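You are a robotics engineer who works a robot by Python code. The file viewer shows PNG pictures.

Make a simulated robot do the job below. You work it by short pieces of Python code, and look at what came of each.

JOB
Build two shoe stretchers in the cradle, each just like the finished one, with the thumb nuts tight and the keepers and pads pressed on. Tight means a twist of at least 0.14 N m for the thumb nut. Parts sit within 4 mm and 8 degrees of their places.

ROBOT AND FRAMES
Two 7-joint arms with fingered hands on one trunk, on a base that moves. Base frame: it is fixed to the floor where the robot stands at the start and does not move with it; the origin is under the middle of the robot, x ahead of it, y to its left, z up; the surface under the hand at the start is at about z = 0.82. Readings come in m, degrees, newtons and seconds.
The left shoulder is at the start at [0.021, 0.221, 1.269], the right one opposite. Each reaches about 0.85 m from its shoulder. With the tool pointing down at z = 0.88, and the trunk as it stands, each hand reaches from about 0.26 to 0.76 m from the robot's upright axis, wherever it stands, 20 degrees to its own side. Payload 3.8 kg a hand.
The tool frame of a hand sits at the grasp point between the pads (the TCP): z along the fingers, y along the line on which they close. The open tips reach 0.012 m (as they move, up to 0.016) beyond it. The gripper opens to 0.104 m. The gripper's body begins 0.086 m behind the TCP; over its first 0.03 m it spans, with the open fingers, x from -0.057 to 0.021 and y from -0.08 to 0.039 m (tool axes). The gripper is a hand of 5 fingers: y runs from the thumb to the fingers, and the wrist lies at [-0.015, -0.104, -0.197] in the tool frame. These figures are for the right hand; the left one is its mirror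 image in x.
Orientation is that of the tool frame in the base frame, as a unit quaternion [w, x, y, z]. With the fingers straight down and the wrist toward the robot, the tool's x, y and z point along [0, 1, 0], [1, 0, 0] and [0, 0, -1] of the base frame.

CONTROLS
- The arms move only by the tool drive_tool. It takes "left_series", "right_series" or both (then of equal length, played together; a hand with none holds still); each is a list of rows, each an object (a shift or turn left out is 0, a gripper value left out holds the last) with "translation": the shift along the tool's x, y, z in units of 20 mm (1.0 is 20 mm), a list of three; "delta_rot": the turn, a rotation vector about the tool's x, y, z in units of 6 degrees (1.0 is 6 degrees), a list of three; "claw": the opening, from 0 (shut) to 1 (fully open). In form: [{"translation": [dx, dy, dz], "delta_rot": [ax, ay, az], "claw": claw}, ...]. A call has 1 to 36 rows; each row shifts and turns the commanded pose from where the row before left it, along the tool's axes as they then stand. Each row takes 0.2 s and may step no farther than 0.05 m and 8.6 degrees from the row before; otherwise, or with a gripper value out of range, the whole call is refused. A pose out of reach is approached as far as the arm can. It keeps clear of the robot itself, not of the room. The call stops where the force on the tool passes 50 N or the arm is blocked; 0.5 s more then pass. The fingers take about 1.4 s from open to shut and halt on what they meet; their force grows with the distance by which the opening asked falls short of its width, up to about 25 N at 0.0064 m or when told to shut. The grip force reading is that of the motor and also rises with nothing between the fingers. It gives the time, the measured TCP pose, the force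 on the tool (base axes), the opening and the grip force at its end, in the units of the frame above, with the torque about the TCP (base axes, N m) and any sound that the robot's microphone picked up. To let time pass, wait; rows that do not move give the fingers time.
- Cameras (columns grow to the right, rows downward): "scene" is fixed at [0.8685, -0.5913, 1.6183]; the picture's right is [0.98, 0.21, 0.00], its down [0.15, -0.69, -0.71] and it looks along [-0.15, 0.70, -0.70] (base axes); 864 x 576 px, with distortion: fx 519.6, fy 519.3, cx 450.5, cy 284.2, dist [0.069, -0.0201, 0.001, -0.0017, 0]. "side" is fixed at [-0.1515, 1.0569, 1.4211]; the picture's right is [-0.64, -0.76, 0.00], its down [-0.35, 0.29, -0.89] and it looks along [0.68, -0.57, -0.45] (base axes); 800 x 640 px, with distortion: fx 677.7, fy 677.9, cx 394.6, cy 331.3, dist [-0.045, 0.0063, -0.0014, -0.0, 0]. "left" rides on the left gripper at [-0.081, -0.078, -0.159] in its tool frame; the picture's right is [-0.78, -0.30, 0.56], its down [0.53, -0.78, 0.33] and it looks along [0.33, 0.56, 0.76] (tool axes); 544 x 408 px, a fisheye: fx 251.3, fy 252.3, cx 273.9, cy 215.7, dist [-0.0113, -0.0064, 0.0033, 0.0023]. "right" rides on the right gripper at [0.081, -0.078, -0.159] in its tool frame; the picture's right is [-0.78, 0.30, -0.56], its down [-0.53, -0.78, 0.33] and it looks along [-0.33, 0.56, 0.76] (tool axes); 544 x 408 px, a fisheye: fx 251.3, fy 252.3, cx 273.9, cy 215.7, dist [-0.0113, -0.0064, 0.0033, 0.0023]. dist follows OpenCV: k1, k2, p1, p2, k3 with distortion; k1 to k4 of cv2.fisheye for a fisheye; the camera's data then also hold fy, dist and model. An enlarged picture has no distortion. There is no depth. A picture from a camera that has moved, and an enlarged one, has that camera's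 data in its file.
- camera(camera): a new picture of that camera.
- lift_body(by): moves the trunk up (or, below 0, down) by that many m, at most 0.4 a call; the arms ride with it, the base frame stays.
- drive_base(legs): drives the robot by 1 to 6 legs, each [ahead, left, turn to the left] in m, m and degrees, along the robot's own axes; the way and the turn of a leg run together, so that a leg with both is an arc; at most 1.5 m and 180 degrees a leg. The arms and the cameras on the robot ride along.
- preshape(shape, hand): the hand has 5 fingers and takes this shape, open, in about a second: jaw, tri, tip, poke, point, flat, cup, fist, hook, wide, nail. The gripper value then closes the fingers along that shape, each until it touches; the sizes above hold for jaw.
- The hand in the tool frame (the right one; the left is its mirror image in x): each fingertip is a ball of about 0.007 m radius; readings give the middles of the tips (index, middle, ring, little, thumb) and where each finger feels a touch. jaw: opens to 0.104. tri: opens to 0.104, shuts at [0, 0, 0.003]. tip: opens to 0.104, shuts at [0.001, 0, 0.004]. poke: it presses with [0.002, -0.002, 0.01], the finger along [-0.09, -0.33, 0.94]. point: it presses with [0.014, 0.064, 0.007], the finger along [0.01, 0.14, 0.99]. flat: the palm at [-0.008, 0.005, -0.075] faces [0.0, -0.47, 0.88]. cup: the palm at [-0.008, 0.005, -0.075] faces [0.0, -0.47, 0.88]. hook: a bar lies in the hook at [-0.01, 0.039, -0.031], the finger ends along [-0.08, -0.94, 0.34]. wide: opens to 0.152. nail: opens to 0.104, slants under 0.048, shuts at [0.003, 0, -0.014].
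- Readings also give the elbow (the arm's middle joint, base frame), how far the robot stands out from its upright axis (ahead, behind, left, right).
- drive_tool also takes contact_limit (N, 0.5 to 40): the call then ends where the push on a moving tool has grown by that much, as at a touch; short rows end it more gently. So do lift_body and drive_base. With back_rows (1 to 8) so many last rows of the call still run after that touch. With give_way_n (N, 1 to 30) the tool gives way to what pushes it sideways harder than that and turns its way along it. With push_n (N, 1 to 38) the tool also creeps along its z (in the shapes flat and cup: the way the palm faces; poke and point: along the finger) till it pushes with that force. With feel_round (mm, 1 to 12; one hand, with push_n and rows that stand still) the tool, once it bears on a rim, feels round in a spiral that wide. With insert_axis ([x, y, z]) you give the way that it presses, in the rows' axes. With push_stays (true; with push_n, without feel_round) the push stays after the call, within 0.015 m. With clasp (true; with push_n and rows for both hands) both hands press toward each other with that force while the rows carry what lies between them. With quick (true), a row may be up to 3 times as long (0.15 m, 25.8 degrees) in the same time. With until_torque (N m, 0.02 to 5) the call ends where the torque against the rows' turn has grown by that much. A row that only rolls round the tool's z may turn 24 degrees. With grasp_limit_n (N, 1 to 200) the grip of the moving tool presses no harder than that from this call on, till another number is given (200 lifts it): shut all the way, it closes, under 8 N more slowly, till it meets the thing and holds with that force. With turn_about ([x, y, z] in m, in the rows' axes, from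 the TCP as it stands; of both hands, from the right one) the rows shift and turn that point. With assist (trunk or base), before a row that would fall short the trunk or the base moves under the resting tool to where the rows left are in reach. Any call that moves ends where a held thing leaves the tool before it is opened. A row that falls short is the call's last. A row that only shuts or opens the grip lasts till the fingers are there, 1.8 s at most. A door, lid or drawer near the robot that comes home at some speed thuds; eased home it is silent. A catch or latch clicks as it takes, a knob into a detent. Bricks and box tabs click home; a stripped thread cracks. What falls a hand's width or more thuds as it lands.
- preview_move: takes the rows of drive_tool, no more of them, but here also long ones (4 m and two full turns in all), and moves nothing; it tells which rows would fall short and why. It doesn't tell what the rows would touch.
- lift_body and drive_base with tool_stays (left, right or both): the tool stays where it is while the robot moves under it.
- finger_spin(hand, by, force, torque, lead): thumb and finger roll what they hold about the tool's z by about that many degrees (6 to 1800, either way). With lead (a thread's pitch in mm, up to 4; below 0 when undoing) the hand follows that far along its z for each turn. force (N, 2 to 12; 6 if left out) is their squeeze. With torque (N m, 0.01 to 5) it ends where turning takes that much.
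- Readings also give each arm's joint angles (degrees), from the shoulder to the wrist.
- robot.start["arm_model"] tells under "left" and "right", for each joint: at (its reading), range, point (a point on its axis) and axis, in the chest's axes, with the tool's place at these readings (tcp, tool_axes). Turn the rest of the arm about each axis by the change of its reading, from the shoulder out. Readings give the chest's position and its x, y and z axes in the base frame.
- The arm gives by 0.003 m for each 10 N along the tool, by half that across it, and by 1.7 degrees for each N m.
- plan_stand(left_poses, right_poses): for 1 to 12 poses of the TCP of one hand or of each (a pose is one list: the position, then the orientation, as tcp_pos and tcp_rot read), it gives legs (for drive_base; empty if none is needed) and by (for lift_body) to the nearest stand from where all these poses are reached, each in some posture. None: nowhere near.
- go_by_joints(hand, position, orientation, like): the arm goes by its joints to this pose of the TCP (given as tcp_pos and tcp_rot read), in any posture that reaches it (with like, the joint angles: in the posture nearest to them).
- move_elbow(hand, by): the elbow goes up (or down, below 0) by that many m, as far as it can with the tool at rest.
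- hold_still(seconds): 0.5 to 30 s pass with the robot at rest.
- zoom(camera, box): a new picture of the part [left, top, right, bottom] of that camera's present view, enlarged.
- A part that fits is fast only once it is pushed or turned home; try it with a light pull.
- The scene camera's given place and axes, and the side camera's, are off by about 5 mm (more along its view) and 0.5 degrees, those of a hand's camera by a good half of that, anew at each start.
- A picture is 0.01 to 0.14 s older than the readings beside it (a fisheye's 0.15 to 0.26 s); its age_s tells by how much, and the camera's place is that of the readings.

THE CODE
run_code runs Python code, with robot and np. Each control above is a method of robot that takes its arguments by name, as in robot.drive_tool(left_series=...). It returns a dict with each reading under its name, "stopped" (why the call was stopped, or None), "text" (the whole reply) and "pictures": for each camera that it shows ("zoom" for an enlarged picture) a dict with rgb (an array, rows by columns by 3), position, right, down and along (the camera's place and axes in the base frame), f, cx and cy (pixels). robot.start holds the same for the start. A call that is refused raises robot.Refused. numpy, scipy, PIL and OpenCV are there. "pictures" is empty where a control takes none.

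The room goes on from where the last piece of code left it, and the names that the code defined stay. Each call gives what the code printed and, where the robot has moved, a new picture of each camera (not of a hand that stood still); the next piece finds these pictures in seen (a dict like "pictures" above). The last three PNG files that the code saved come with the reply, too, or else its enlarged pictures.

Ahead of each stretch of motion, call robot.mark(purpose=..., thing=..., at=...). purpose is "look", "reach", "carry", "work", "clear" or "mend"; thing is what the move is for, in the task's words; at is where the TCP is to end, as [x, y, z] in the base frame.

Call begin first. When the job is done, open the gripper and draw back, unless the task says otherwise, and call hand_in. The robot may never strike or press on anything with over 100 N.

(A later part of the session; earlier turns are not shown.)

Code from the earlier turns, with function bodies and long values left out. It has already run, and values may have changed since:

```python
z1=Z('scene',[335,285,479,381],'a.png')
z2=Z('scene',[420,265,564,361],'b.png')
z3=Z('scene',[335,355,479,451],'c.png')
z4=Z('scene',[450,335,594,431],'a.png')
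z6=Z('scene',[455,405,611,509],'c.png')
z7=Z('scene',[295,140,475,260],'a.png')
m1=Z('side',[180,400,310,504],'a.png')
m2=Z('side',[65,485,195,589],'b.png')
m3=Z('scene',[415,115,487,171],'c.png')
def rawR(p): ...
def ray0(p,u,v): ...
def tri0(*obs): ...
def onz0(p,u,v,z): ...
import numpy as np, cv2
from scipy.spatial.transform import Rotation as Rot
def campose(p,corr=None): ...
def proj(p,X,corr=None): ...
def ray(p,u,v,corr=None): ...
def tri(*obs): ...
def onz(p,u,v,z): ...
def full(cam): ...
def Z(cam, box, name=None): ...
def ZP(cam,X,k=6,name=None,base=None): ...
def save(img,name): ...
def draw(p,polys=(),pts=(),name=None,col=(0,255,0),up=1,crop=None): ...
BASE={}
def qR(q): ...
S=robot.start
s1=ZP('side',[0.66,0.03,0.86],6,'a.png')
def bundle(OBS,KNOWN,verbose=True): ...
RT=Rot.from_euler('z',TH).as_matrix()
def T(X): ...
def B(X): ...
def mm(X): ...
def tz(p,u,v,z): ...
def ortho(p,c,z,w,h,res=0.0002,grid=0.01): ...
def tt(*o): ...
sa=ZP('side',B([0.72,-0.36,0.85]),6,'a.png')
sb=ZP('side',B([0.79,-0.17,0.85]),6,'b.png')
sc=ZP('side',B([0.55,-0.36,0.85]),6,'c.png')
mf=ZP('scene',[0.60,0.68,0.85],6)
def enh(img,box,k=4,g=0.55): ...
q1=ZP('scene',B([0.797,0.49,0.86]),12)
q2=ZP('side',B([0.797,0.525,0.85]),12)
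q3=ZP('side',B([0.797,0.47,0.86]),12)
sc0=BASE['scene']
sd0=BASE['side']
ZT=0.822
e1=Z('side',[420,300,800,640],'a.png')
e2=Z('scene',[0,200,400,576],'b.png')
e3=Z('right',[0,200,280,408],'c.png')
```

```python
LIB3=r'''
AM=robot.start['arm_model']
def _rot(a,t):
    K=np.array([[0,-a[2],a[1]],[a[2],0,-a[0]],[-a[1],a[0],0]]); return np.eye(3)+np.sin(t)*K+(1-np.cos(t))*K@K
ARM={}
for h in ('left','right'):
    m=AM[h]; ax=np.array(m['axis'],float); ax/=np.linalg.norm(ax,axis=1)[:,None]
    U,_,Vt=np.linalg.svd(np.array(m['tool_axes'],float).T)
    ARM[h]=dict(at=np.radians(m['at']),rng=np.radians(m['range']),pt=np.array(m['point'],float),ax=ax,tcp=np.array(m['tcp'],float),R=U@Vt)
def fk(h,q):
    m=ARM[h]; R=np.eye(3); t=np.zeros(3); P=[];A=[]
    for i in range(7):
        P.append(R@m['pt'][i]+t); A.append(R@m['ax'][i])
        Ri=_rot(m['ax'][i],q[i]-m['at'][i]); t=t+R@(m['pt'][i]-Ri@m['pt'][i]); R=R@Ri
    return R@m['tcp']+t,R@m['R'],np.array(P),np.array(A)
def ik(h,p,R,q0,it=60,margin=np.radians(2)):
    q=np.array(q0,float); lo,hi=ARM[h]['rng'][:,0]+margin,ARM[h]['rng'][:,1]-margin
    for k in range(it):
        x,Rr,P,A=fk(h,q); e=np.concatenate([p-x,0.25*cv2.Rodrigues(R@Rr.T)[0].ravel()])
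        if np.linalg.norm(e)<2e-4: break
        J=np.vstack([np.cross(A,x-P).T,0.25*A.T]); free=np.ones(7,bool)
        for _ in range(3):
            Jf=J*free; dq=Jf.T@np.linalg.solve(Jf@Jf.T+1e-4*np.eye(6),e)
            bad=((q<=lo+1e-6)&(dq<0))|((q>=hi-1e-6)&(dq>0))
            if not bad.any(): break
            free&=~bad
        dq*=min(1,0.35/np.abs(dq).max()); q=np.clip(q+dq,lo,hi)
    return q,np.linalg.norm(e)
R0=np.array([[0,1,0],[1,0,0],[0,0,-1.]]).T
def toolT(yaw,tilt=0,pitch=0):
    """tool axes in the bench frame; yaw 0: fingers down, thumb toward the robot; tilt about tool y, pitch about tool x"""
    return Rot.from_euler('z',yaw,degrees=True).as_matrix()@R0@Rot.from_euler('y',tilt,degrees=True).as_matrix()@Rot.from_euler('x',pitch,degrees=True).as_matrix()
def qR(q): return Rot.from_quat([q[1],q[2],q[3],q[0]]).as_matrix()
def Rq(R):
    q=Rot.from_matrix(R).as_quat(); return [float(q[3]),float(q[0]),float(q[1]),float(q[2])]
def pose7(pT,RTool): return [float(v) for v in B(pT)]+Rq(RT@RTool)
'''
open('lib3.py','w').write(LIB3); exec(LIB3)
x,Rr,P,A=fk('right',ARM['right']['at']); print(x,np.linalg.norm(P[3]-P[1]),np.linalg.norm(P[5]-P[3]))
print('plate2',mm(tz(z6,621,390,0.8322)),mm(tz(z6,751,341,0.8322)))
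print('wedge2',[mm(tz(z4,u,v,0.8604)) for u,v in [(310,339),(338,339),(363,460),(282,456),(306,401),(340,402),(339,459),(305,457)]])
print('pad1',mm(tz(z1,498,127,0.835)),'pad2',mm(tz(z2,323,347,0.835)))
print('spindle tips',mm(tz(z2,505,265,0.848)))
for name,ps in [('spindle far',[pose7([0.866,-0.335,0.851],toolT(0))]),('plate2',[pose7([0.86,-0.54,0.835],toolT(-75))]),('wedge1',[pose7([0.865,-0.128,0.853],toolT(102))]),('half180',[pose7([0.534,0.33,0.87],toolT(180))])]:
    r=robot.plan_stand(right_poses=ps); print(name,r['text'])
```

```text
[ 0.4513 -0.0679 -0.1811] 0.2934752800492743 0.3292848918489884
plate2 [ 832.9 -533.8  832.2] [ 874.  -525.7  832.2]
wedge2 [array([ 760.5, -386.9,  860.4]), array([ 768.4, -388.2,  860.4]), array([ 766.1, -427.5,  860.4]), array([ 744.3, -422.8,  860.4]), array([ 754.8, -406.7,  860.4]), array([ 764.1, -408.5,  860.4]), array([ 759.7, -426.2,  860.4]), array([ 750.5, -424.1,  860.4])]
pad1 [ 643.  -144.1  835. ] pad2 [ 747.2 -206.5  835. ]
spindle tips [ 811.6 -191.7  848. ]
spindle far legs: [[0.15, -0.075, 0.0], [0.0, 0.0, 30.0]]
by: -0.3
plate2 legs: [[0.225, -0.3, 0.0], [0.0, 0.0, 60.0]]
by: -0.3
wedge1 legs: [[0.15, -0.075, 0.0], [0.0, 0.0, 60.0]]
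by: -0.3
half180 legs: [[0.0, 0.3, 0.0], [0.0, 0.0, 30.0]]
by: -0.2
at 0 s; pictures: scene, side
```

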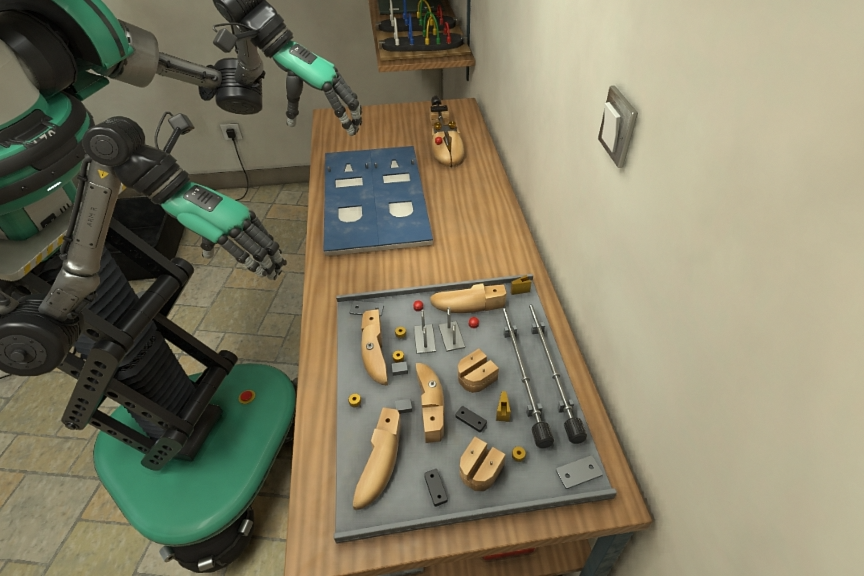

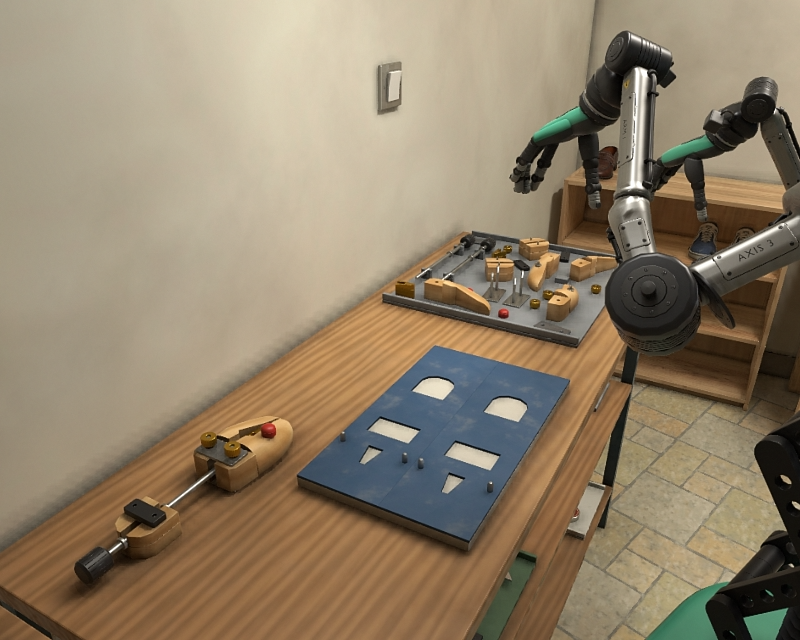

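```python
for z in (0.85,):
    for x in np.arange(0.68,1.0,0.02):
        r=robot.plan_stand(right_poses=[[float(x),-0.221,z]+Rq(R0)]); print(round(x,2),z,r['text'].replace('\n',' '))
def rows_between(p0,R0_,p1,R1,n):
    out=[];p=p0;R=R0_;rv=Rot.from_matrix(R0_.T@R1).as_rotvec()
    for i in range(1,n+1):
        pn=p0+(p1-p0)*i/n; Rn=R0_@Rot.from_rotvec(rv*i/n).as_matrix()
        out.append(dict(translation=(R.T@(pn-p)/0.02).tolist(),delta_rot=(np.degrees(Rot.from_matrix(R.T@Rn).as_rotvec())/6).tolist())); p,R=pn,Rn
    return out
p0=np.array(S['right_tcp_pos']);Rs=qR(S['right_tcp_rot'])
r=robot.preview_move(right_series=rows_between(p0,Rs,np.array([0.85,-0.221,0.85]),R0,10)); print(r['text']); print(r.keys())
```

```text
0.68 0.85 legs: [] by: -0.2
0.7 0.85 legs: [[0.075, 0.0, 0.0]] by: -0.1
0.72 0.85 legs: [] by: -0.3
0.74 0.85 legs: [[0.075, 0.0, 0.0]] by: -0.2
0.76 0.85 legs: [[0.075, 0.0, 0.0]] by: -0.2
0.78 0.85 legs: [[0.15, -0.075, 0.0]] by: -0.1
0.8 0.85 legs: [[0.15, -0.075, 0.0]] by: -0.2
0.82 0.85 legs: [[0.15, -0.075, 0.0]] by: -0.2
0.84 0.85 legs: [[0.15, -0.075, 0.0]] by: -0.3
0.86 0.85 legs: [[0.15, -0.075, 0.0]] by: -0.3
0.88 0.85 legs: [[0.15, -0.075, 0.0], [0.0, 0.0, 15.0]] by: -0.2
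0.9 0.85 legs: [[0.15, -0.075, 0.0], [0.0, 0.0, 15.0]] by: -0.3
0.92 0.85 legs: [[0.15, -0.075, 0.0], [0.0, 0.0, 15.0]] by: -0.3
0.94 0.85 legs: [[0.15, -0.075, 0.0], [0.0, 0.0, 30.0]] by: -0.2
0.96 0.85 legs: [[0.15, -0.075, 0.0], [0.0, 0.0, 30.0]] by: -0.3
0.98 0.85 legs: [[0.15, -0.075, 0.0], [0.0, 0.0, 30.0]] by: -0.3
right hand would fall short: row 8, 9, 10 (row 8: the arm is stretched; short by 0.045 m and 0.0 degrees; no clear posture reaches the last pose from here; it does with the base 0.1 m ahead and 0.0 to the left and the trunk moved by -0.3; with assist the robot looks for a place from which the rows are in reach)
right fingertips at the last pose, as now bent (base frame): [[0.908, -0.215, 0.848], [0.909, -0.232, 0.847], [0.909, -0.249, 0.851], [0.907, -0.264, 0.87], [0.791, -0.221, 0.849]]
dict_keys(['stopped', 'text', 'right hand would fall short', 'right fingertips at the last pose, as now bent (base frame)', 'pictures'])
at 0 s; pictures: scene, side
```

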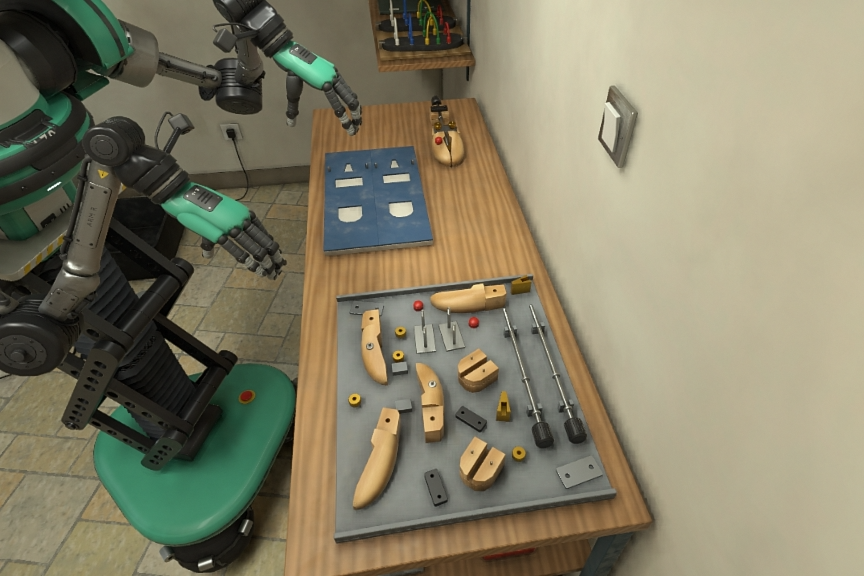

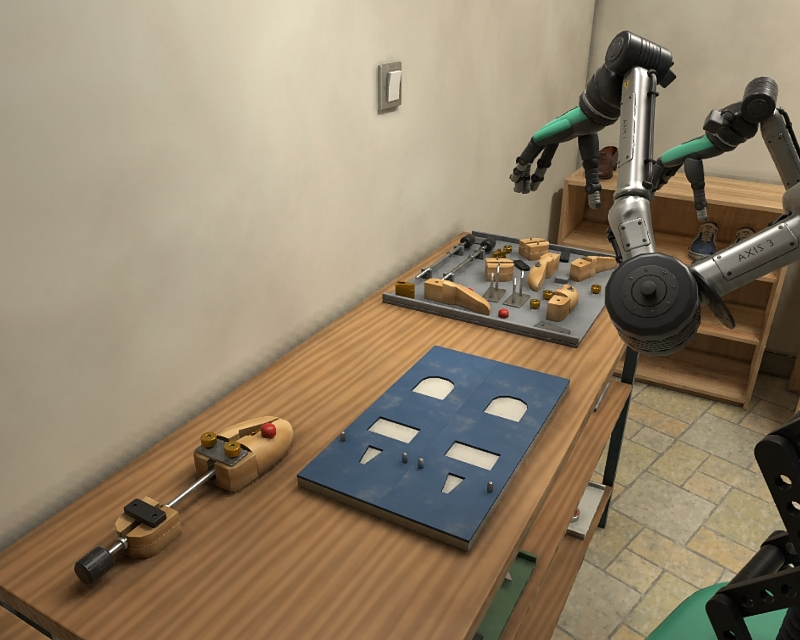

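```python
def chest_for(x,y,hd,z=1.12,fwd=-0.0186,tilt=2.1):
    Rz=Rot.from_euler('z',hd,degrees=True).as_matrix()
    return np.array([x,y,z])+Rz@[fwd,0,0], Rz@Rot.from_euler('y',tilt,degrees=True).as_matrix()
rng=np.random.default_rng(0)
def sols(h,ch,p,R,n=14):
    c,Rc=ch; out=[]
    lo,hi=ARM[h]['rng'].T
    for k in range(n):
        q0=ARM[h]['at'] if k==0 else lo+(hi-lo)*(0.15+0.7*rng.random(7))
        q,e=ik(h,Rc.T@(np.array(p)-c),Rc.T@R,q0)
        if e<5e-4:
            el=c+Rc@fk(h,q)[2][3]; out.append((np.degrees(np.minimum(q-lo,hi-q).min()),q,el))
    return out
POSES={'sp1':([.646,-.2265,.87],88.5),'sp2':([.699,-.228,.87],94.8),'w1':([.862,-.129,.853],102.5),'w2':([.758,-.412,.853],-14),
'h1':([.73,-.329,.853],-62),'h2':([.702,-.5,.853],-42),'spf':([.866,-.34,.852],0),'A':([.549,-.2,.858],181),'B':([.636,-.413,.858],-2),'C':([.561,-.424,.858],160),'D':([.79,-.154,.858],88),
'tp1':([.539,-.129,.835],76),'tp2':([.853,-.53,.835],-79),'tp2b':([.853,-.53,.835],101),'k2':([.628,-.52,.84],11),'n4':([.765,-.491,.84],0),
'W1':([.513,.387,.862],0),'W2':([.638,.387,.862],0),'H2':([.659,.335,.92],0),'N2':([.659,.322,.91],90),'N2b':([.659,.322,.91],45),'P2':([.667,.388,.9],60),'K1':([.513,.184,.89],90),'HL1':([.513,.184,.86],0)}
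import time
for st in [(0.11,-0.02,45),(0.11,0.03,55)]:
    t0=time.time(); ch=chest_for(*st); sh=ch[0]+ch[1]@ARM['right']['pt'][1]; print(st,'shoulder',sh)
    for n,(p,yaw) in POSES.items():
        R=toolT(yaw); w=np.array(p)+R@[-0.015,-0.1045,-0.197]
        s=sols('right',ch,p,R,10) if np.linalg.norm(w-sh)<0.622 else []
        b=max(s,key=lambda a:a[0]) if s else None
        print(' ',n,round(np.linalg.norm(w-sh),3),len(s),(round(b[0]),np.round(np.degrees(b[1])),np.round(b[2],2)) if b else None)
    print(time.time()-t0)
```

```text
(0.11, -0.02, 45) shoulder [ 0.2814 -0.1614  1.1187]
  sp1 0.417 8 (21, array([ 91., 126., -98., 107., 124., -67., -73.]), array([ 0.35, -0.45,  1.12]))
  sp2 0.476 7 (32, array([  97.,  115., -101.,   92.,  -55.,   74.,  100.]), array([ 0.41, -0.43,  1.11]))
  w1 0.625 0 None
  w2 0.448 9 (42, array([107.,  28., 105.,  99., 120.,  56.,  95.]), array([ 0.56, -0.11,  1.18]))
  h1 0.401 10 (31, array([ 66., 116., -85., 111.,  57., -81., 112.]), array([ 0.41, -0.42,  1.16]))
  h2 0.44 8 (40, array([ 90.,  31., 101., 101., 124.,  57., 123.]), array([ 0.57, -0.12,  1.11]))
  spf 0.522 9 (40, array([ 79., 107., -94.,  77.,  84., -40.,  22.]), array([ 0.45, -0.4 ,  1.13]))
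  A 0.378 7 (13, array([144.,  15., 134., 117.,  14.,  65., -17.]), array([ 0.48, -0.1 ,  1.32]))
<string>:27: RuntimeWarning: divide by zero encountered in scalar divide
  B 0.368 8 (25, array([-37.,  17.,  84., 119.,  52., -83.,  -5.]), array([ 0.24, -0.36,  0.91]))
  C 0.481 6 (20, array([ 44., 127., -88.,  90., -46.,  90.,  14.]), array([ 0.39, -0.41,  1.23]))
  D 0.533 8 (50, array([ 64.,  94., -76.,  73., -47.,  65., 104.]), array([ 0.5 , -0.36,  1.12]))
  tp1 0.272 9 (4, array([ 52., 133., -87., 140., 126., -22., -55.]), array([ 0.35, -0.42,  1.23]))
  tp2 0.607 9 (35, array([-11.,  84.,   5.,  37.,  57., -70.,  80.]), array([ 0.5 , -0.35,  1.09]))
  tp2b 0.771 0 None
  k2 0.471 9 (35, array([120.,  57.,  94.,  93., 109.,  80.,  57.]), array([ 0.55, -0.26,  1.18]))
  n4 0.519 10 (43, array([125.,  52., 104.,  78., -78., -55., -99.]), array([ 0.55, -0.24,  1.2 ]))
  W1 0.552 6 (24, array([  99.,    1., -112.,   66.,   71.,  -86.,  113.]), array([0.47, 0.06, 1.14]))
  W2 0.593 6 (16, array([ 64.,  -7., -34.,  47.,  -8., -92.,  70.]), array([0.43, 0.06, 1.01]))
  H2 0.554 6 (28, array([  98.,   19., -100.,   66., -119.,   87.,  -86.]), array([ 0.53, -0.01,  1.14]))
  N2 0.546 6 (45, array([ 69.,  31., -52.,  69.,  73., -70., -19.]), array([ 0.55, -0.08,  1.03]))
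  N2b 0.508 4 (36, array([ 66.,  30., -52.,  82.,  39., -79.,  39.]), array([ 0.54, -0.07,  1.02]))
  P2 0.569 5 (47, array([ 93.,  24., -96.,  59.,  79., -51.,  26.]), array([ 0.54, -0.03,  1.12]))
  K1 0.346 8 (20, array([ 119.,   64., -125.,  124.,   83.,  -39.,   17.]), array([ 0.56, -0.24,  1.17]))
  HL1 0.359 7 (4, array([  13.,  -12.,  -21.,  121.,  -44., -111.,   41.]), array([ 0.29, -0.05,  0.85]))
4.289188623428345
(0.11, 0.03, 55) shoulder [ 0.3033 -0.0795  1.1187]
  sp1 0.438 9 (12, array([ -48.,   31.,   84.,  102.,   97., -103.,  -73.]), array([ 0.34, -0.33,  0.97]))
  sp2 0.492 10 (18, array([ 57., 129., -94.,  87., -23.,  68.,  72.]), array([ 0.43, -0.33,  1.21]))
  w1 0.618 9 (23, array([ 78.,  81., -95.,  25., -38.,  91.,  72.]), array([ 0.58, -0.19,  1.1 ]))
  w2 0.48 7 (28, array([-38.,  31.,  91.,  90.,  44., -77.,  -0.]), array([ 0.36, -0.3 ,  0.94]))
  h1 0.406 9 (24, array([ 146.,   34.,  107.,  110.,  -27.,    2., -104.]), array([ 0.54, -0.07,  1.3 ]))
  h2 0.482 9 (33, array([ 72.,  54., 107.,  90., 131.,  66., 125.]), array([ 0.59, -0.11,  1.06]))
  spf 0.539 9 (43, array([ 79.,  47., 100.,  71., -47., -72., -71.]), array([ 0.59, -0.07,  1.07]))
  A 0.37 6 (9, array([  76.,    6.,   95.,  118., -110., -106.,  103.]), array([0.51, 0.11, 1.04]))
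  B 0.418 7 (19, array([ -27.,  128., -107.,  107.,  104.,   62.,   58.]), array([ 0.55, -0.17,  1.26]))
  C 0.518 6 (16, array([  42.,  131., -109.,   79.,  -37.,   87.,   -5.]), array([ 0.43, -0.31,  1.24]))
  D 0.533 10 (29, array([ 125.,  118., -113.,   73.,  110.,  -83.,  -76.]), array([ 0.48, -0.31,  1.05]))
  tp1 0.286 6 (7, array([ -32.,    1.,   80.,  137.,   78., -107.,  -57.]), array([ 0.24, -0.23,  0.87]))
  tp2 0.629 0 None
  tp2b 0.807 0 None
  k2 0.532 9 (22, array([ -26.,  101., -125.,   74.,  107.,   83.,   62.]), array([ 0.54, -0.25,  1.15]))
  n4 0.562 9 (29, array([-13.,  47., 113.,  62.,  26., -86., -47.]), array([ 0.46, -0.26,  0.95]))
  W1 0.467 5 (23, array([ 112.,   20., -124.,   94., -103.,   84.,  -52.]), array([0.52, 0.1 , 1.2 ]))
  W2 0.51 6 (19, array([ 80.,  35., -83.,  81.,  44., -96.,  99.]), array([0.56, 0.04, 1.07]))
  H2 0.472 6 (21, array([ 98.,  46., -97.,  93.,  57., -94., 101.]), array([ 0.59, -0.01,  1.14]))
  N2 0.475 8 (18, array([ 39.,  24.,   1.,  92.,  44., -97., -27.]), array([0.51, 0.  , 0.92]))
  N2b 0.431 9 (41, array([  99.,   63., -100.,  103.,   61.,  -63.,   59.]), array([ 0.6 , -0.09,  1.13]))
  P2 0.492 7 (55, array([ 82.,  52., -80.,  87.,  64., -60.,  34.]), array([ 0.59, -0.04,  1.09]))
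  K1 0.277 8 (6, array([-13.,  62.,  16., 138.,  70., -72.,   3.]), array([ 0.52, -0.23,  0.99]))
  HL1 0.277 8 (5, array([  -0.,  -17.,   -8.,  139.,  -51., -106.,   31.]), array([ 0.24, -0.01,  0.84]))
4.15065336227417
at 0 s; pictures: none, as the robot has not moved
```

```python
print('switch',tt((sc0,610,125),(sd0,393,86)))
print('wheel clips',[ (np.round(onz(e2,u,v,0.1),3)) for u,v in [(362,500),(305,552),(245,538),(375,480),(310,565)]])
print('leg foot',mm(tz(e1,410,422,0.0)),mm(tz(e1,397,418,0.0)))
def ontx(p,u,v,x):
    o,d=ray(p,u,v);o,d=T(o),T(d);return o+d*(x-o[0])/d[0]
for x in (0.41,0.44,0.47): print(x,mm(ontx(e1,421,345,x)),mm(ontx(e1,310,635,x)),mm(ontx(e1,457,157,x)), mm(ontx(e3,100,98,x)))
print('rail',tt((z1,10,64),(s1,744,593)),tt((z1,14,78),(s1,745,586)),mm(tz(z1,15,100,0.829)),mm(tz(z2,400,118,0.829)))
save(np.hstack([ortho(z1,[0.54,-0.13],0.8322,0.1,0.09),ortho(z6,[0.853,-0.53],0.8322,0.1,0.09)]),'a.png')
for st in [(0.112,0,50)]:
    pass
r=robot.plan_stand(right_poses=[pose7(POSES[n][0],toolT(POSES[n][1])) for n in ('sp1','spf','D','k2','n4','W1','H2','N2','h2','A','C')]); print(r['text'])
```

```text
switch (array([ 936.1, -210. , 1244.2]), [0.46, 0.46])
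wheel clips [array([ 0.189, -0.16 ,  0.1  ]), array([ 0.133, -0.263,  0.1  ]), array([ 0.017, -0.264,  0.1  ]), array([ 0.195, -0.122,  0.1  ]), array([ 0.152, -0.28 ,  0.1  ])]
leg foot [ 422.  -579.6    0. ] [ 442.4 -578.5    0. ]
0.41 [ 410.  -430.1  271.5] [410.   70.4 232.8] [ 410.  -435.8  576.8] [410.  376.9 187.7]
0.44 [ 440.  -690.3   68. ] [ 440.  -101.1   22.5] [ 440.  -697.   427.3] [ 440.   563.5 -210.3]
0.47 [ 470.  -950.4 -135.6] [ 470.  -272.7 -187.9] [ 470.  -958.1  277.8] [ 470.   750.1 -608.4]
rail (array([478.9, -95.8, 843.3]), [0.83, 0.83]) (array([ 480.2, -102. ,  842.6]), [0.8, 0.8]) [479.2 -99.2 829. ] [795.9 -99.6 829. ]
legs: [[0.15, -0.075, 0.0], [0.0, 0.0, 90.0]]
by: -0.2
at 0 s; pictures: scene, side, a.png
```

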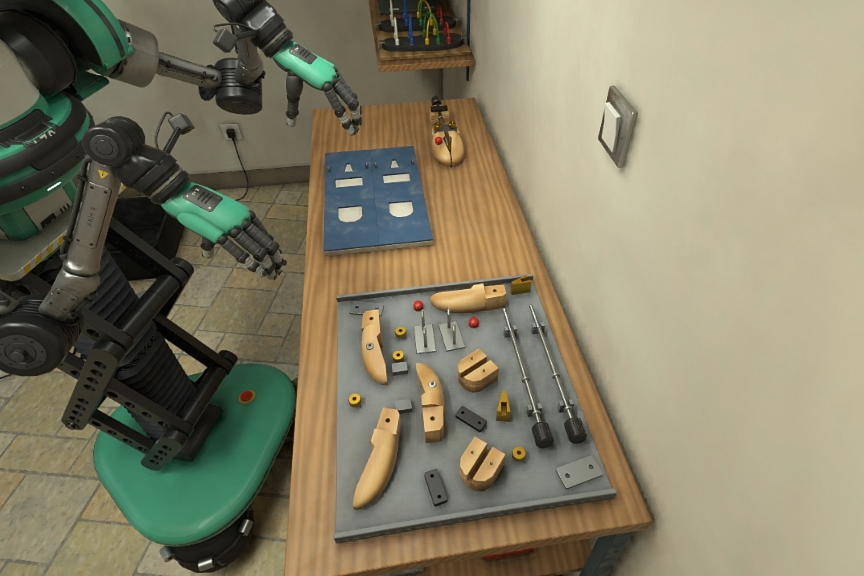

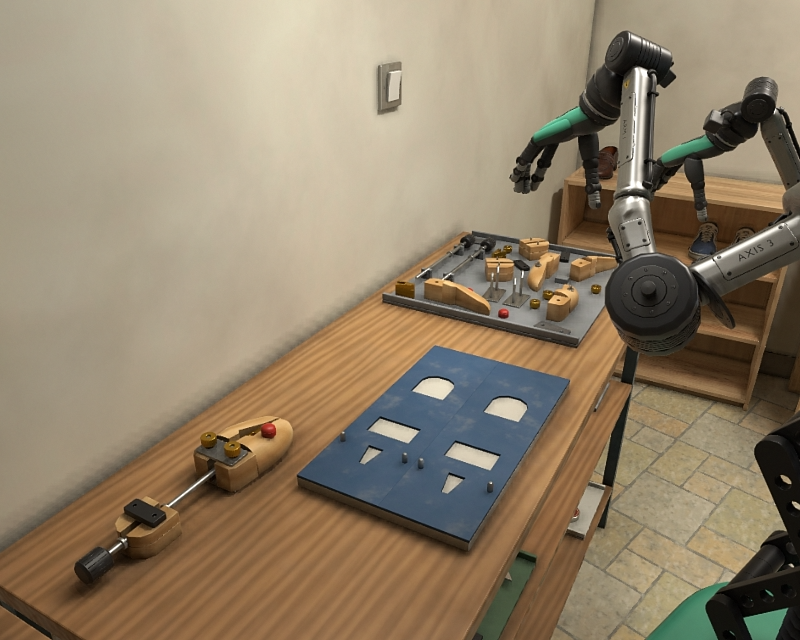

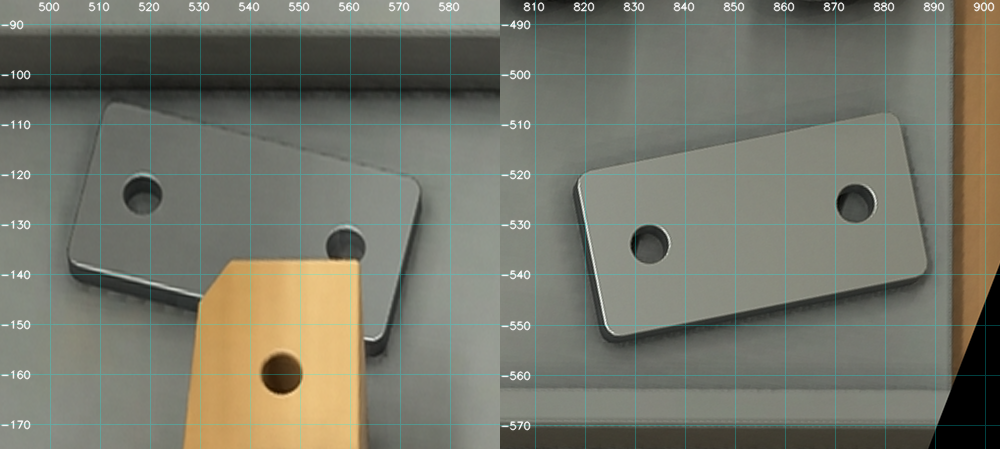

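```python
SEEDS=[np.radians(s) for s in ([30,10,-28,110,0,-100,27],[60,40,-55,90,50,-80,20],[80,90,-90,90,85,-50,20],[90,120,-95,100,125,-65,-75],[98,20,-100,66,65,-88,100],[50,120,-85,90,135,-90,-150],[20,70,-30,80,70,-70,0],[100,60,-110,90,120,-80,-100],[110,60,-120,110,90,-60,90],[40,90,-60,100,100,-90,-110])]
def best(ch,p,R,zmin=0.99):
    c,Rc=ch; lo,hi=ARM['right']['rng'].T; out=[]
    for q0 in SEEDS:
        q,e=ik('right',Rc.T@(np.array(p)-c),Rc.T@R,q0,40)
        if e<5e-4 and q[5]<0:
            el=c+Rc@fk('right',q)[2][3]
            if el[2]>zmin: out.append((np.degrees(np.minimum(q-lo,hi-q).min()),q,el))
    return max(out,key=lambda a:a[0]) if out else None
POSES.update({'A':([.549,-.2,.858],1),'C':([.561,-.424,.858],-20),'Ap':([.534,.335,.93],180),'Cp':([.492,.335,.93],180),'SP1':([.513,.24,.87],0),'PL1':([.513,.322,.88],0),'HL1b':([.513,.184,.86],90),'n3':([.51,-.35,.84],0),'n1':([.601,-.21,.84],45)})
np.seterr(all='ignore')
for st in [(0.105,-0.045,60,1.16),(0.105,-0.02,50,1.16),(0.105,0.02,45,1.16)]:
    ch=chest_for(*st); sh=ch[0]+ch[1]@ARM['right']['pt'][1]; print(st,'shoulder',sh)
    for n,(p,yaw) in POSES.items():
        R=toolT(yaw); w=np.array(p)+R@[-0.015,-0.1045,-0.197]
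        b=best(ch,p,R) if np.linalg.norm(w-sh)<0.622 else None
        print(' ',n,round(np.linalg.norm(w-sh),3),(round(b[0]),np.round(np.degrees(b[1])).astype(int).tolist(),np.round(b[2],2).tolist()) if b else None)
```

```text
(0.105, -0.045, 60, 1.16) shoulder [ 0.3072 -0.1373  1.1587]
  sp1 0.412 (6, [68, 141, -103, 108, 146, -51, -94], [0.39, -0.41, 1.24])
  sp2 0.468 (15, [77, 132, -103, 94, 140, -63, -94], [0.43, -0.4, 1.2])
  w1 0.609 (30, [25, 83, -36, 35, 134, -82, -101], [0.58, -0.24, 1.12])
  w2 0.448 (12, [43, 135, -108, 99, 58, -6, 83], [0.44, -0.36, 1.3])
  h1 0.391 (17, [33, 130, -87, 113, 66, -52, 130], [0.47, -0.33, 1.3])
  h2 0.446 (12, [32, 135, -115, 100, 38, -10, 131], [0.45, -0.34, 1.32])
  spf 0.516 (27, [43, 120, -97, 79, 126, -13, 7], [0.5, -0.34, 1.25])
  A 0.19 None
  B 0.379 (13, [-53, 0, 89, 116, 61, -67, -5], [0.21, -0.36, 0.99])
  C 0.322 (15, [-11, 131, -115, 129, -57, -52, -139], [0.53, -0.23, 1.33])
  D 0.519 (32, [92, 114, -107, 78, 132, -61, -80], [0.5, -0.36, 1.15])
  tp1 0.273 (5, [-60, 6, 62, 139, 81, -71, -48], [0.23, -0.38, 1.01])
  tp2 0.603 (38, [-18, 58, 78, 40, -1, -75, 62], [0.51, -0.3, 1.03])
  tp2b 0.772 None
  k2 0.488 (4, [-62, 8, 90, 88, 87, -63, -40], [0.24, -0.39, 1.03])
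  n4 0.525 (25, [28, 120, -122, 76, -112, -30, -102], [0.5, -0.33, 1.27])
  W1 0.529 (24, [91, 20, -106, 75, 60, -91, 119], [0.51, 0.07, 1.15])
  W2 0.566 (34, [90, 25, -106, 60, 59, -81, 103], [0.53, 0.05, 1.14])
  H2 0.522 (29, [97, 39, -105, 77, 60, -86, 102], [0.57, -0.0, 1.17])
  N2 0.513 (61, [83, 58, -86, 80, 93, -49, -11], [0.6, -0.1, 1.13])
  N2b 0.476 (51, [84, 56, -88, 91, 54, -64, 59], [0.6, -0.09, 1.13])
  P2 0.538 (60, [83, 45, -87, 72, 65, -53, 34], [0.58, -0.03, 1.13])
  K1 0.318 (14, [11, 79, -20, 130, 66, -54, 16], [0.57, -0.25, 1.1])
  HL1 0.338 (17, [112, 48, -130, 125, 61, -89, 140], [0.59, -0.06, 1.21])
  Ap 0.59 (24, [95, 29, -104, 48, 136, -91, -104], [0.54, 0.04, 1.17])
  Cp 0.568 (28, [96, 32, -104, 60, 136, -85, -97], [0.55, 0.03, 1.17])
  SP1 0.387 (19, [112, 39, -128, 114, 67, -87, 137], [0.57, -0.02, 1.22])
  PL1 0.463 (22, [109, 26, -125, 95, 73, -84, 130], [0.53, 0.04, 1.22])
  HL1b 0.326 (16, [10, 77, -23, 128, 61, -51, 16], [0.57, -0.25, 1.09])
  n3 0.276 (5, [-30, 124, -103, 139, -58, -76, -155], [0.57, -0.21, 1.28])
  n1 0.304 (8, [-58, 2, 71, 133, 74, -66, -30], [0.22, -0.37, 1.0])
(0.105, -0.02, 50, 1.16) shoulder [ 0.2881 -0.146   1.1587]
  sp1 0.424 (18, [71, 129, -98, 105, 140, -54, -89], [0.38, -0.42, 1.21])
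  sp2 0.481 (27, [89, 120, -104, 90, 130, -68, -88], [0.42, -0.41, 1.16])
  w1 0.626 None
  w2 0.458 (20, [27, 127, -92, 96, 60, -5, 84], [0.44, -0.36, 1.3])
  h1 0.407 (27, [77, 120, -100, 110, 52, -77, 113], [0.42, -0.41, 1.19])
  h2 0.453 (16, [32, 131, -101, 98, 59, -16, 104], [0.41, -0.37, 1.3])
  spf 0.529 (37, [54, 110, -90, 75, 101, -24, 19], [0.47, -0.37, 1.2])
  A 0.201 None
  B 0.384 None
  C 0.324 (8, [-1, 139, -106, 128, -55, -37, -150], [0.45, -0.28, 1.36])
  D 0.536 (32, [101, 100, -115, 72, 131, -63, -80], [0.5, -0.35, 1.14])
  tp1 0.286 (7, [43, 133, -94, 137, 156, -12, -89], [0.39, -0.39, 1.29])
  tp2 0.615 (27, [0, 88, -40, 29, 88, -57, 80], [0.53, -0.32, 1.13])
  tp2b 0.781 None
  k2 0.489 (13, [-53, 19, 88, 87, 79, -68, -39], [0.24, -0.39, 1.01])
  n4 0.532 (28, [-38, 38, 82, 74, 58, -66, -21], [0.36, -0.38, 0.99])
  W1 0.541 (26, [91, 9, -107, 70, 61, -89, 116], [0.49, 0.07, 1.15])
  W2 0.582 (36, [89, 13, -105, 53, 59, -79, 98], [0.5, 0.05, 1.14])
  H2 0.538 (31, [96, 27, -104, 71, 60, -84, 99], [0.55, -0.0, 1.17])
  N2 0.533 (62, [83, 46, -85, 73, 94, -51, -16], [0.58, -0.1, 1.13])
  N2b 0.494 (53, [85, 45, -88, 86, 55, -62, 55], [0.57, -0.09, 1.13])
  P2 0.556 (55, [84, 32, -87, 65, 68, -52, 29], [0.56, -0.03, 1.12])
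  K1 0.337 (18, [100, 74, -112, 126, 72, -41, 18], [0.57, -0.24, 1.16])
  HL1 0.352 (19, [111, 39, -128, 122, 61, -86, 137], [0.57, -0.07, 1.22])
  Ap 0.608 (19, [93, 14, -103, 36, 136, -96, -109], [0.51, 0.05, 1.16])
  Cp 0.585 (26, [95, 18, -102, 51, 136, -89, -101], [0.52, 0.03, 1.16])
  SP1 0.401 (22, [110, 30, -125, 111, 67, -85, 134], [0.55, -0.03, 1.23])
  PL1 0.476 (24, [108, 17, -123, 92, 73, -82, 127], [0.51, 0.03, 1.22])
  HL1b 0.345 (20, [99, 72, -116, 124, 68, -37, 21], [0.57, -0.23, 1.16])
  n3 0.277 (2, [-64, -16, 74, 139, 62, -56, -6], [0.08, -0.31, 1.03])
  n1 0.315 (8, [49, 139, -101, 130, 153, -5, -68], [0.36, -0.4, 1.29])
(0.105, 0.02, 45, 1.16) shoulder [ 0.2764 -0.1214  1.1587]
  sp1 0.445 (21, [89, 126, -104, 100, 128, -65, -84], [0.35, -0.41, 1.16])
  sp2 0.501 (33, [91, 114, -105, 84, 131, -72, -91], [0.41, -0.38, 1.15])
  w1 0.641 None
  w2 0.482 (24, [28, 123, -88, 90, 105, -6, 36], [0.42, -0.35, 1.28])
  h1 0.424 (31, [76, 116, -99, 105, 52, -75, 109], [0.4, -0.39, 1.18])
  h2 0.478 (21, [26, 126, -95, 91, 71, -13, 92], [0.41, -0.35, 1.29])
  spf 0.549 (48, [-7, 51, 53, 67, 42, -67, -7], [0.44, -0.3, 0.99])
  A 0.22 None
  B 0.409 (6, [50, 141, -107, 109, 132, -5, -18], [0.31, -0.38, 1.29])
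  C 0.35 (7, [10, 140, -105, 123, -58, -27, -154], [0.4, -0.29, 1.36])
  D 0.552 (28, [100, 93, -116, 66, 136, -65, -86], [0.49, -0.32, 1.15])
  tp1 0.304 (11, [61, 132, -102, 133, 127, -24, -67], [0.33, -0.4, 1.24])
  tp2 0.637 None
  tp2b 0.805 None
  k2 0.516 (17, [-49, 28, 88, 79, 78, -71, -43], [0.26, -0.37, 1.01])
  n4 0.557 (34, [-32, 46, 78, 64, 59, -66, -27], [0.37, -0.35, 1.0])
  W1 0.52 (25, [91, 10, -106, 78, 59, -90, 117], [0.5, 0.07, 1.15])
  W2 0.565 (36, [90, 14, -105, 61, 58, -79, 100], [0.51, 0.05, 1.14])
  H2 0.523 (31, [104, 25, -116, 77, 68, -78, 102], [0.54, 0.0, 1.2])
  N2 0.525 (62, [83, 45, -85, 76, 95, -51, -18], [0.57, -0.09, 1.13])
  N2b 0.483 (53, [85, 44, -88, 89, 56, -62, 53], [0.57, -0.09, 1.13])
  P2 0.545 (55, [84, 32, -88, 69, 68, -52, 28], [0.55, -0.03, 1.12])
  K1 0.33 (17, [80, 75, -90, 127, 74, -46, 10], [0.54, -0.25, 1.14])
  HL1 0.335 (18, [95, 46, -112, 126, 50, -96, 129], [0.57, -0.1, 1.16])
  Ap 0.595 (21, [94, 16, -103, 45, 135, -94, -107], [0.52, 0.05, 1.16])
  Cp 0.571 (27, [95, 19, -102, 58, 135, -88, -100], [0.53, 0.03, 1.17])
  SP1 0.382 (22, [111, 30, -125, 116, 65, -84, 134], [0.55, -0.03, 1.23])
  PL1 0.456 (25, [109, 17, -122, 97, 72, -82, 128], [0.52, 0.03, 1.23])
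  HL1b 0.338 (18, [77, 74, -93, 126, 70, -42, 11], [0.54, -0.24, 1.13])
  n3 0.301 (4, [-62, -8, 75, 133, 64, -58, -9], [0.08, -0.3, 1.02])
  n1 0.336 (9, [49, 136, -99, 126, 155, -10, -71], [0.34, -0.38, 1.28])
at 0 s; pictures: none, as the robot has not moved
```

```python
print('yellow',mm(tz(e3,460,400,0)),mm(tz(e3,466,470,0)),'black box',mm(tz(sc0,180,240,0)),mm(tz(sc0,165,275,0)))
y1=ZP('right',onz(e3,460,430,0),5,'a.png')
LIB4=r'''
ST={}
LOG=[]
def upd(r):
    for k,v in r.items():
        if k not in('pictures',): ST[k]=v
    LOG.append({k:v for k,v in r.items() if k!='pictures'}); return r
def cur(h='right'):
    return T(ST[h+'_tcp_pos']), RT.T@qR(ST[h+'_tcp_rot'])
def yawof(R):
    return float(np.degrees(np.arctan2(R[1,1],R[0,1])))
def show(r=None,h='right'):
    p,R=cur(h); y=yawof(R); e=np.degrees(Rot.from_matrix(toolT(y).T@R).as_rotvec())
    print('t',ST['clock'],'stop:',ST.get('stopped'),'| tcp',mm(p),'yaw %.1f'%y,'lean',np.round(e[:2],1),'F',np.round(T(ST[h+'_force']),1),'M',np.round(T(ST[h+'_moment']),2),'w',ST[h+'_gripper_width'],'g',ST[h+'_grasp_force'])
    print('   q',ST[h+'_joint angles'],'elbow',np.round(T(ST[h+'_elbow']),3),'chest z',ST['chest position'][2])
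    if r is not None:
        known=('clock','left_','right_tcp','right_force','right_moment','right_gripper','right_grasp','right_shape','right_fingertips','right_joint','right_elbow','trunk travel','robot x','stands out','chest ')
        for l in r['text'].split('\n'):
            if not l.startswith(known): print('   >',l)
def tipsT(h='right'):
    p,R=cur(h); return p+np.array(ST[h+'_fingertips'])@R.T
def torows(poses,p,R,claws=None):
    out=[]
    for i,(pn,Rn) in enumerate(poses):
        row=dict(translation=(R.T@(pn-p)/0.02).tolist(),delta_rot=(np.degrees(Rot.from_matrix(R.T@Rn).as_rotvec())/6).tolist())
        if claws is not None and claws[i] is not None: row['claw']=float(claws[i])
        out.append(row); p,R=pn,Rn
    return out
def ease(n):
    t=np.arange(1,n+1)/n
    return 0.45*t+0.55*(3*t*t-2*t**3) if n>2 else t
def line(p0,R0_,p1,R1,n,e=True):
    rv=Rot.from_matrix(R0_.T@R1).as_rotvec(); s=ease(n) if e else np.arange(1,n+1)/n
    return [(p0+(np.array(p1)-p0)*t,R0_@Rot.from_rotvec(rv*t).as_matrix()) for t in s]
def curve(p0,R0_,via,p1,R1,dyaw=None,step=0.038,astep=7.5,rot_span=(0.08,0.92),rc=0.05):
    """smooth path through corner points (rounded), turning on the way; dyaw: the full turn about the upright"""
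    pts=[np.array(p0,float)]+[np.array(v,float) for v in via]+[np.array(p1,float)]; D=[pts[0]]
    for i in range(1,len(pts)-1):
        a,b,c=pts[i-1],pts[i],pts[i+1]; la,lc=np.linalg.norm(b-a),np.linalg.norm(c-b)
        s=b+(a-b)/la*min(rc,la*(0.6 if i==1 else 0.5)); e=b+(c-b)/lc*min(rc,lc*(0.6 if i==len(pts)-2 else 0.5))
        for t in np.linspace(0,1,12): D.append((1-t)**2*s+2*t*(1-t)*b+t*t*e)
    D.append(pts[-1]); D=np.array(D); L=np.r_[0,np.cumsum(np.linalg.norm(np.diff(D,axis=0),axis=1))]
    if dyaw is None: dyaw=(yawof(R1)-yawof(R0_)+180)%360-180
    rest=Rot.from_matrix((Rot.from_euler('z',dyaw,degrees=True).as_matrix()@R0_).T@R1).as_rotvec()
    for n in range(2,200):
        out=[]
        for t in ease(n):
            p=np.array([np.interp(t*L[-1],L,D[:,k]) for k in range(3)]); u=np.clip((t-rot_span[0])/(rot_span[1]-rot_span[0]),0,1)
            out.append((p,Rot.from_euler('z',dyaw*u,degrees=True).as_matrix()@R0_@Rot.from_rotvec(rest*u).as_matrix()))
        al=[(np.array(p0),R0_)]+out
        if max(np.linalg.norm(b[0]-a[0]) for a,b in zip(al,al[1:]))<=step and max(np.degrees(Rot.from_matrix(a[1].T@b[1]).magnitude()) for a,b in zip(al,al[1:]))<=astep: break
    return out
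def mark(purpose,thing,pT): robot.mark(purpose=purpose,thing=thing,at=[round(float(v),4) for v in B(pT)])
def preview(poses):
    p,R=cur(); 
    if len(poses)>36: poses=poses[1::2]+[poses[-1]]
    r=robot.preview_move(right_series=torows(poses,p,R)); t=r['text'].split('\n')[0]; print('preview(%d):'%len(poses),t); return r
def run(poses,claws=None,start=None,quiet=False,**kw):
    p,R=start or cur(); rows=torows(poses,p,R,claws)
    for i in range(0,len(rows),36):
        r=upd(robot.drive_tool(right_series=rows[i:i+36],**kw))
        if r['stopped']: break
    if not quiet or r['stopped']: show(r)
    return r
'''
open('lib4.py','w').write(LIB4); exec(LIB4); upd(robot.start); show()
ch=chest_for(0.105,-0.035,55,1.15)
for n,p,y in [('A',[.549,-.2,.858],181),('C',[.561,-.424,.858],160),('A',[.549,-.2,.93],181),('C',[.561,-.424,.93],160)]:
    b=best(ch,p,toolT(y)); print(n,(round(b[0]),np.round(np.degrees(b[1])).astype(int).tolist(),np.round(b[2],2).tolist()) if b else None)
```

```text
yellow [-559.8 -692.     0. ] [-730.4 -729.9    0. ] black box [-373.5 1231.8    0. ] [-389.1  992.1    0. ]
t 0.0 stop: None | tcp [ 372.5 -216.1 1071.5] yaw -21.0 lean [0. 0.] F [ 0.1 -0.3  0.2] M [-0.02 -0.   -0.02] w 0.1036 g 0.0
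   q [27.3, 3.8, -28.3, 127.1, -2.5, -115.0, 27.4] elbow [ 0.076 -0.271  1.018] chest z 1.2701
A (24, [48, 123, -81, 119, 125, -81, -142], [0.46, -0.37, 1.25])
C (8, [66, 136, -106, 89, 124, -92, -164], [0.38, -0.42, 1.22])
A (17, [50, 130, -72, 121, 131, -91, -140], [0.43, -0.38, 1.27])
C (5, [66, 142, -96, 92, 123, -103, -161], [0.36, -0.42, 1.24])
at 0 s; pictures: a.png
```

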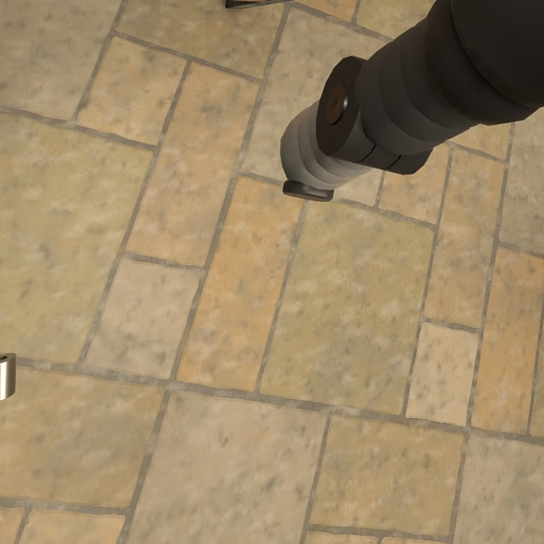

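```python
mark('reach','first stud plate',[0.378,0.285,1.0715])
r=upd(robot.drive_base(legs=[[0,0,79],[0.0165,-0.1017,0]])); show(r); print(r['text'])
print(T([ST['robot x, y, heading'][0],ST['robot x, y, heading'][1],0]))
```

```text
t 5.2 stop: None | tcp [ 375.4  286.8 1073.1] yaw 58.3 lean [0. 0.] F [-0.7  0.2  0.8] M [ 0.02 -0.02  0.  ] w 0.1036 g 0.1
   q [27.3, 3.8, -28.3, 127.1, -2.5, -115.0, 27.4] elbow [ 0.374 -0.015  1.016] chest z 1.2699
clock: 5.2
left_tcp_pos: [-0.0372, 0.481, 1.1453]
left_tcp_rot: [0.001, 0.093, 0.996, 0.001]
left_force: [0.2, 0.6, -0.1]
left_moment: [-0.04, -0.03, -0.04]
left_gripper_width: 0.1035
left_grasp_force: 0.0
left_shape: jaw
left_fingertips: [[-0.0065, 0.0586, 0.0034], [0.0115, 0.0587, 0.0041], [0.0285, 0.0601, 0.0], [0.0426, 0.0576, -0.0191], [0.0, -0.0591, 0.0018]]
left_joint angles: [40.3, 41.0, -14.5, 126.2, 42.6, -109.3, 34.9]
left_elbow: [-0.2636, 0.2511, 1.1104]
right_tcp_pos: [0.2473, 0.4025, 1.0731]
right_tcp_rot: [0.0, 0.093, 0.996, 0.0]
right_force: [-0.7, -0.1, 0.8]
right_moment: [0.03, -0.01, 0.0]
right_gripper_width: 0.1036
right_grasp_force: 0.1
right_shape: jaw
right_fingertips: [[0.0064, 0.0578, 0.0027], [-0.0108, 0.0595, 0.0037], [-0.0282, 0.0591, 0.0004], [-0.0431, 0.0566, -0.019], [-0.0008, -0.0583, 0.0024]]
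right_joint angles: [27.3, 3.8, -28.3, 127.1, -2.5, -115.0, 27.4]
right_elbow: [0.3545, 0.1203, 1.0156]
trunk travel left (down, up): [-0.341, 0.115]
robot x, y, heading: [0.1027, -0.0043, 79.5]
stands out: [0.527, 0.357, 0.486, 0.348]
chest position: [0.0976, -0.0223, 1.2699]
chest axes: [[0.1845, 0.9822, -0.0364], [-0.9828, 0.1846, -0.0012], [0.0055, 0.036, 0.9993]]
[ 0.0943 -0.0409  0.    ]
at 5 s; pictures: scene, right, left, side
```

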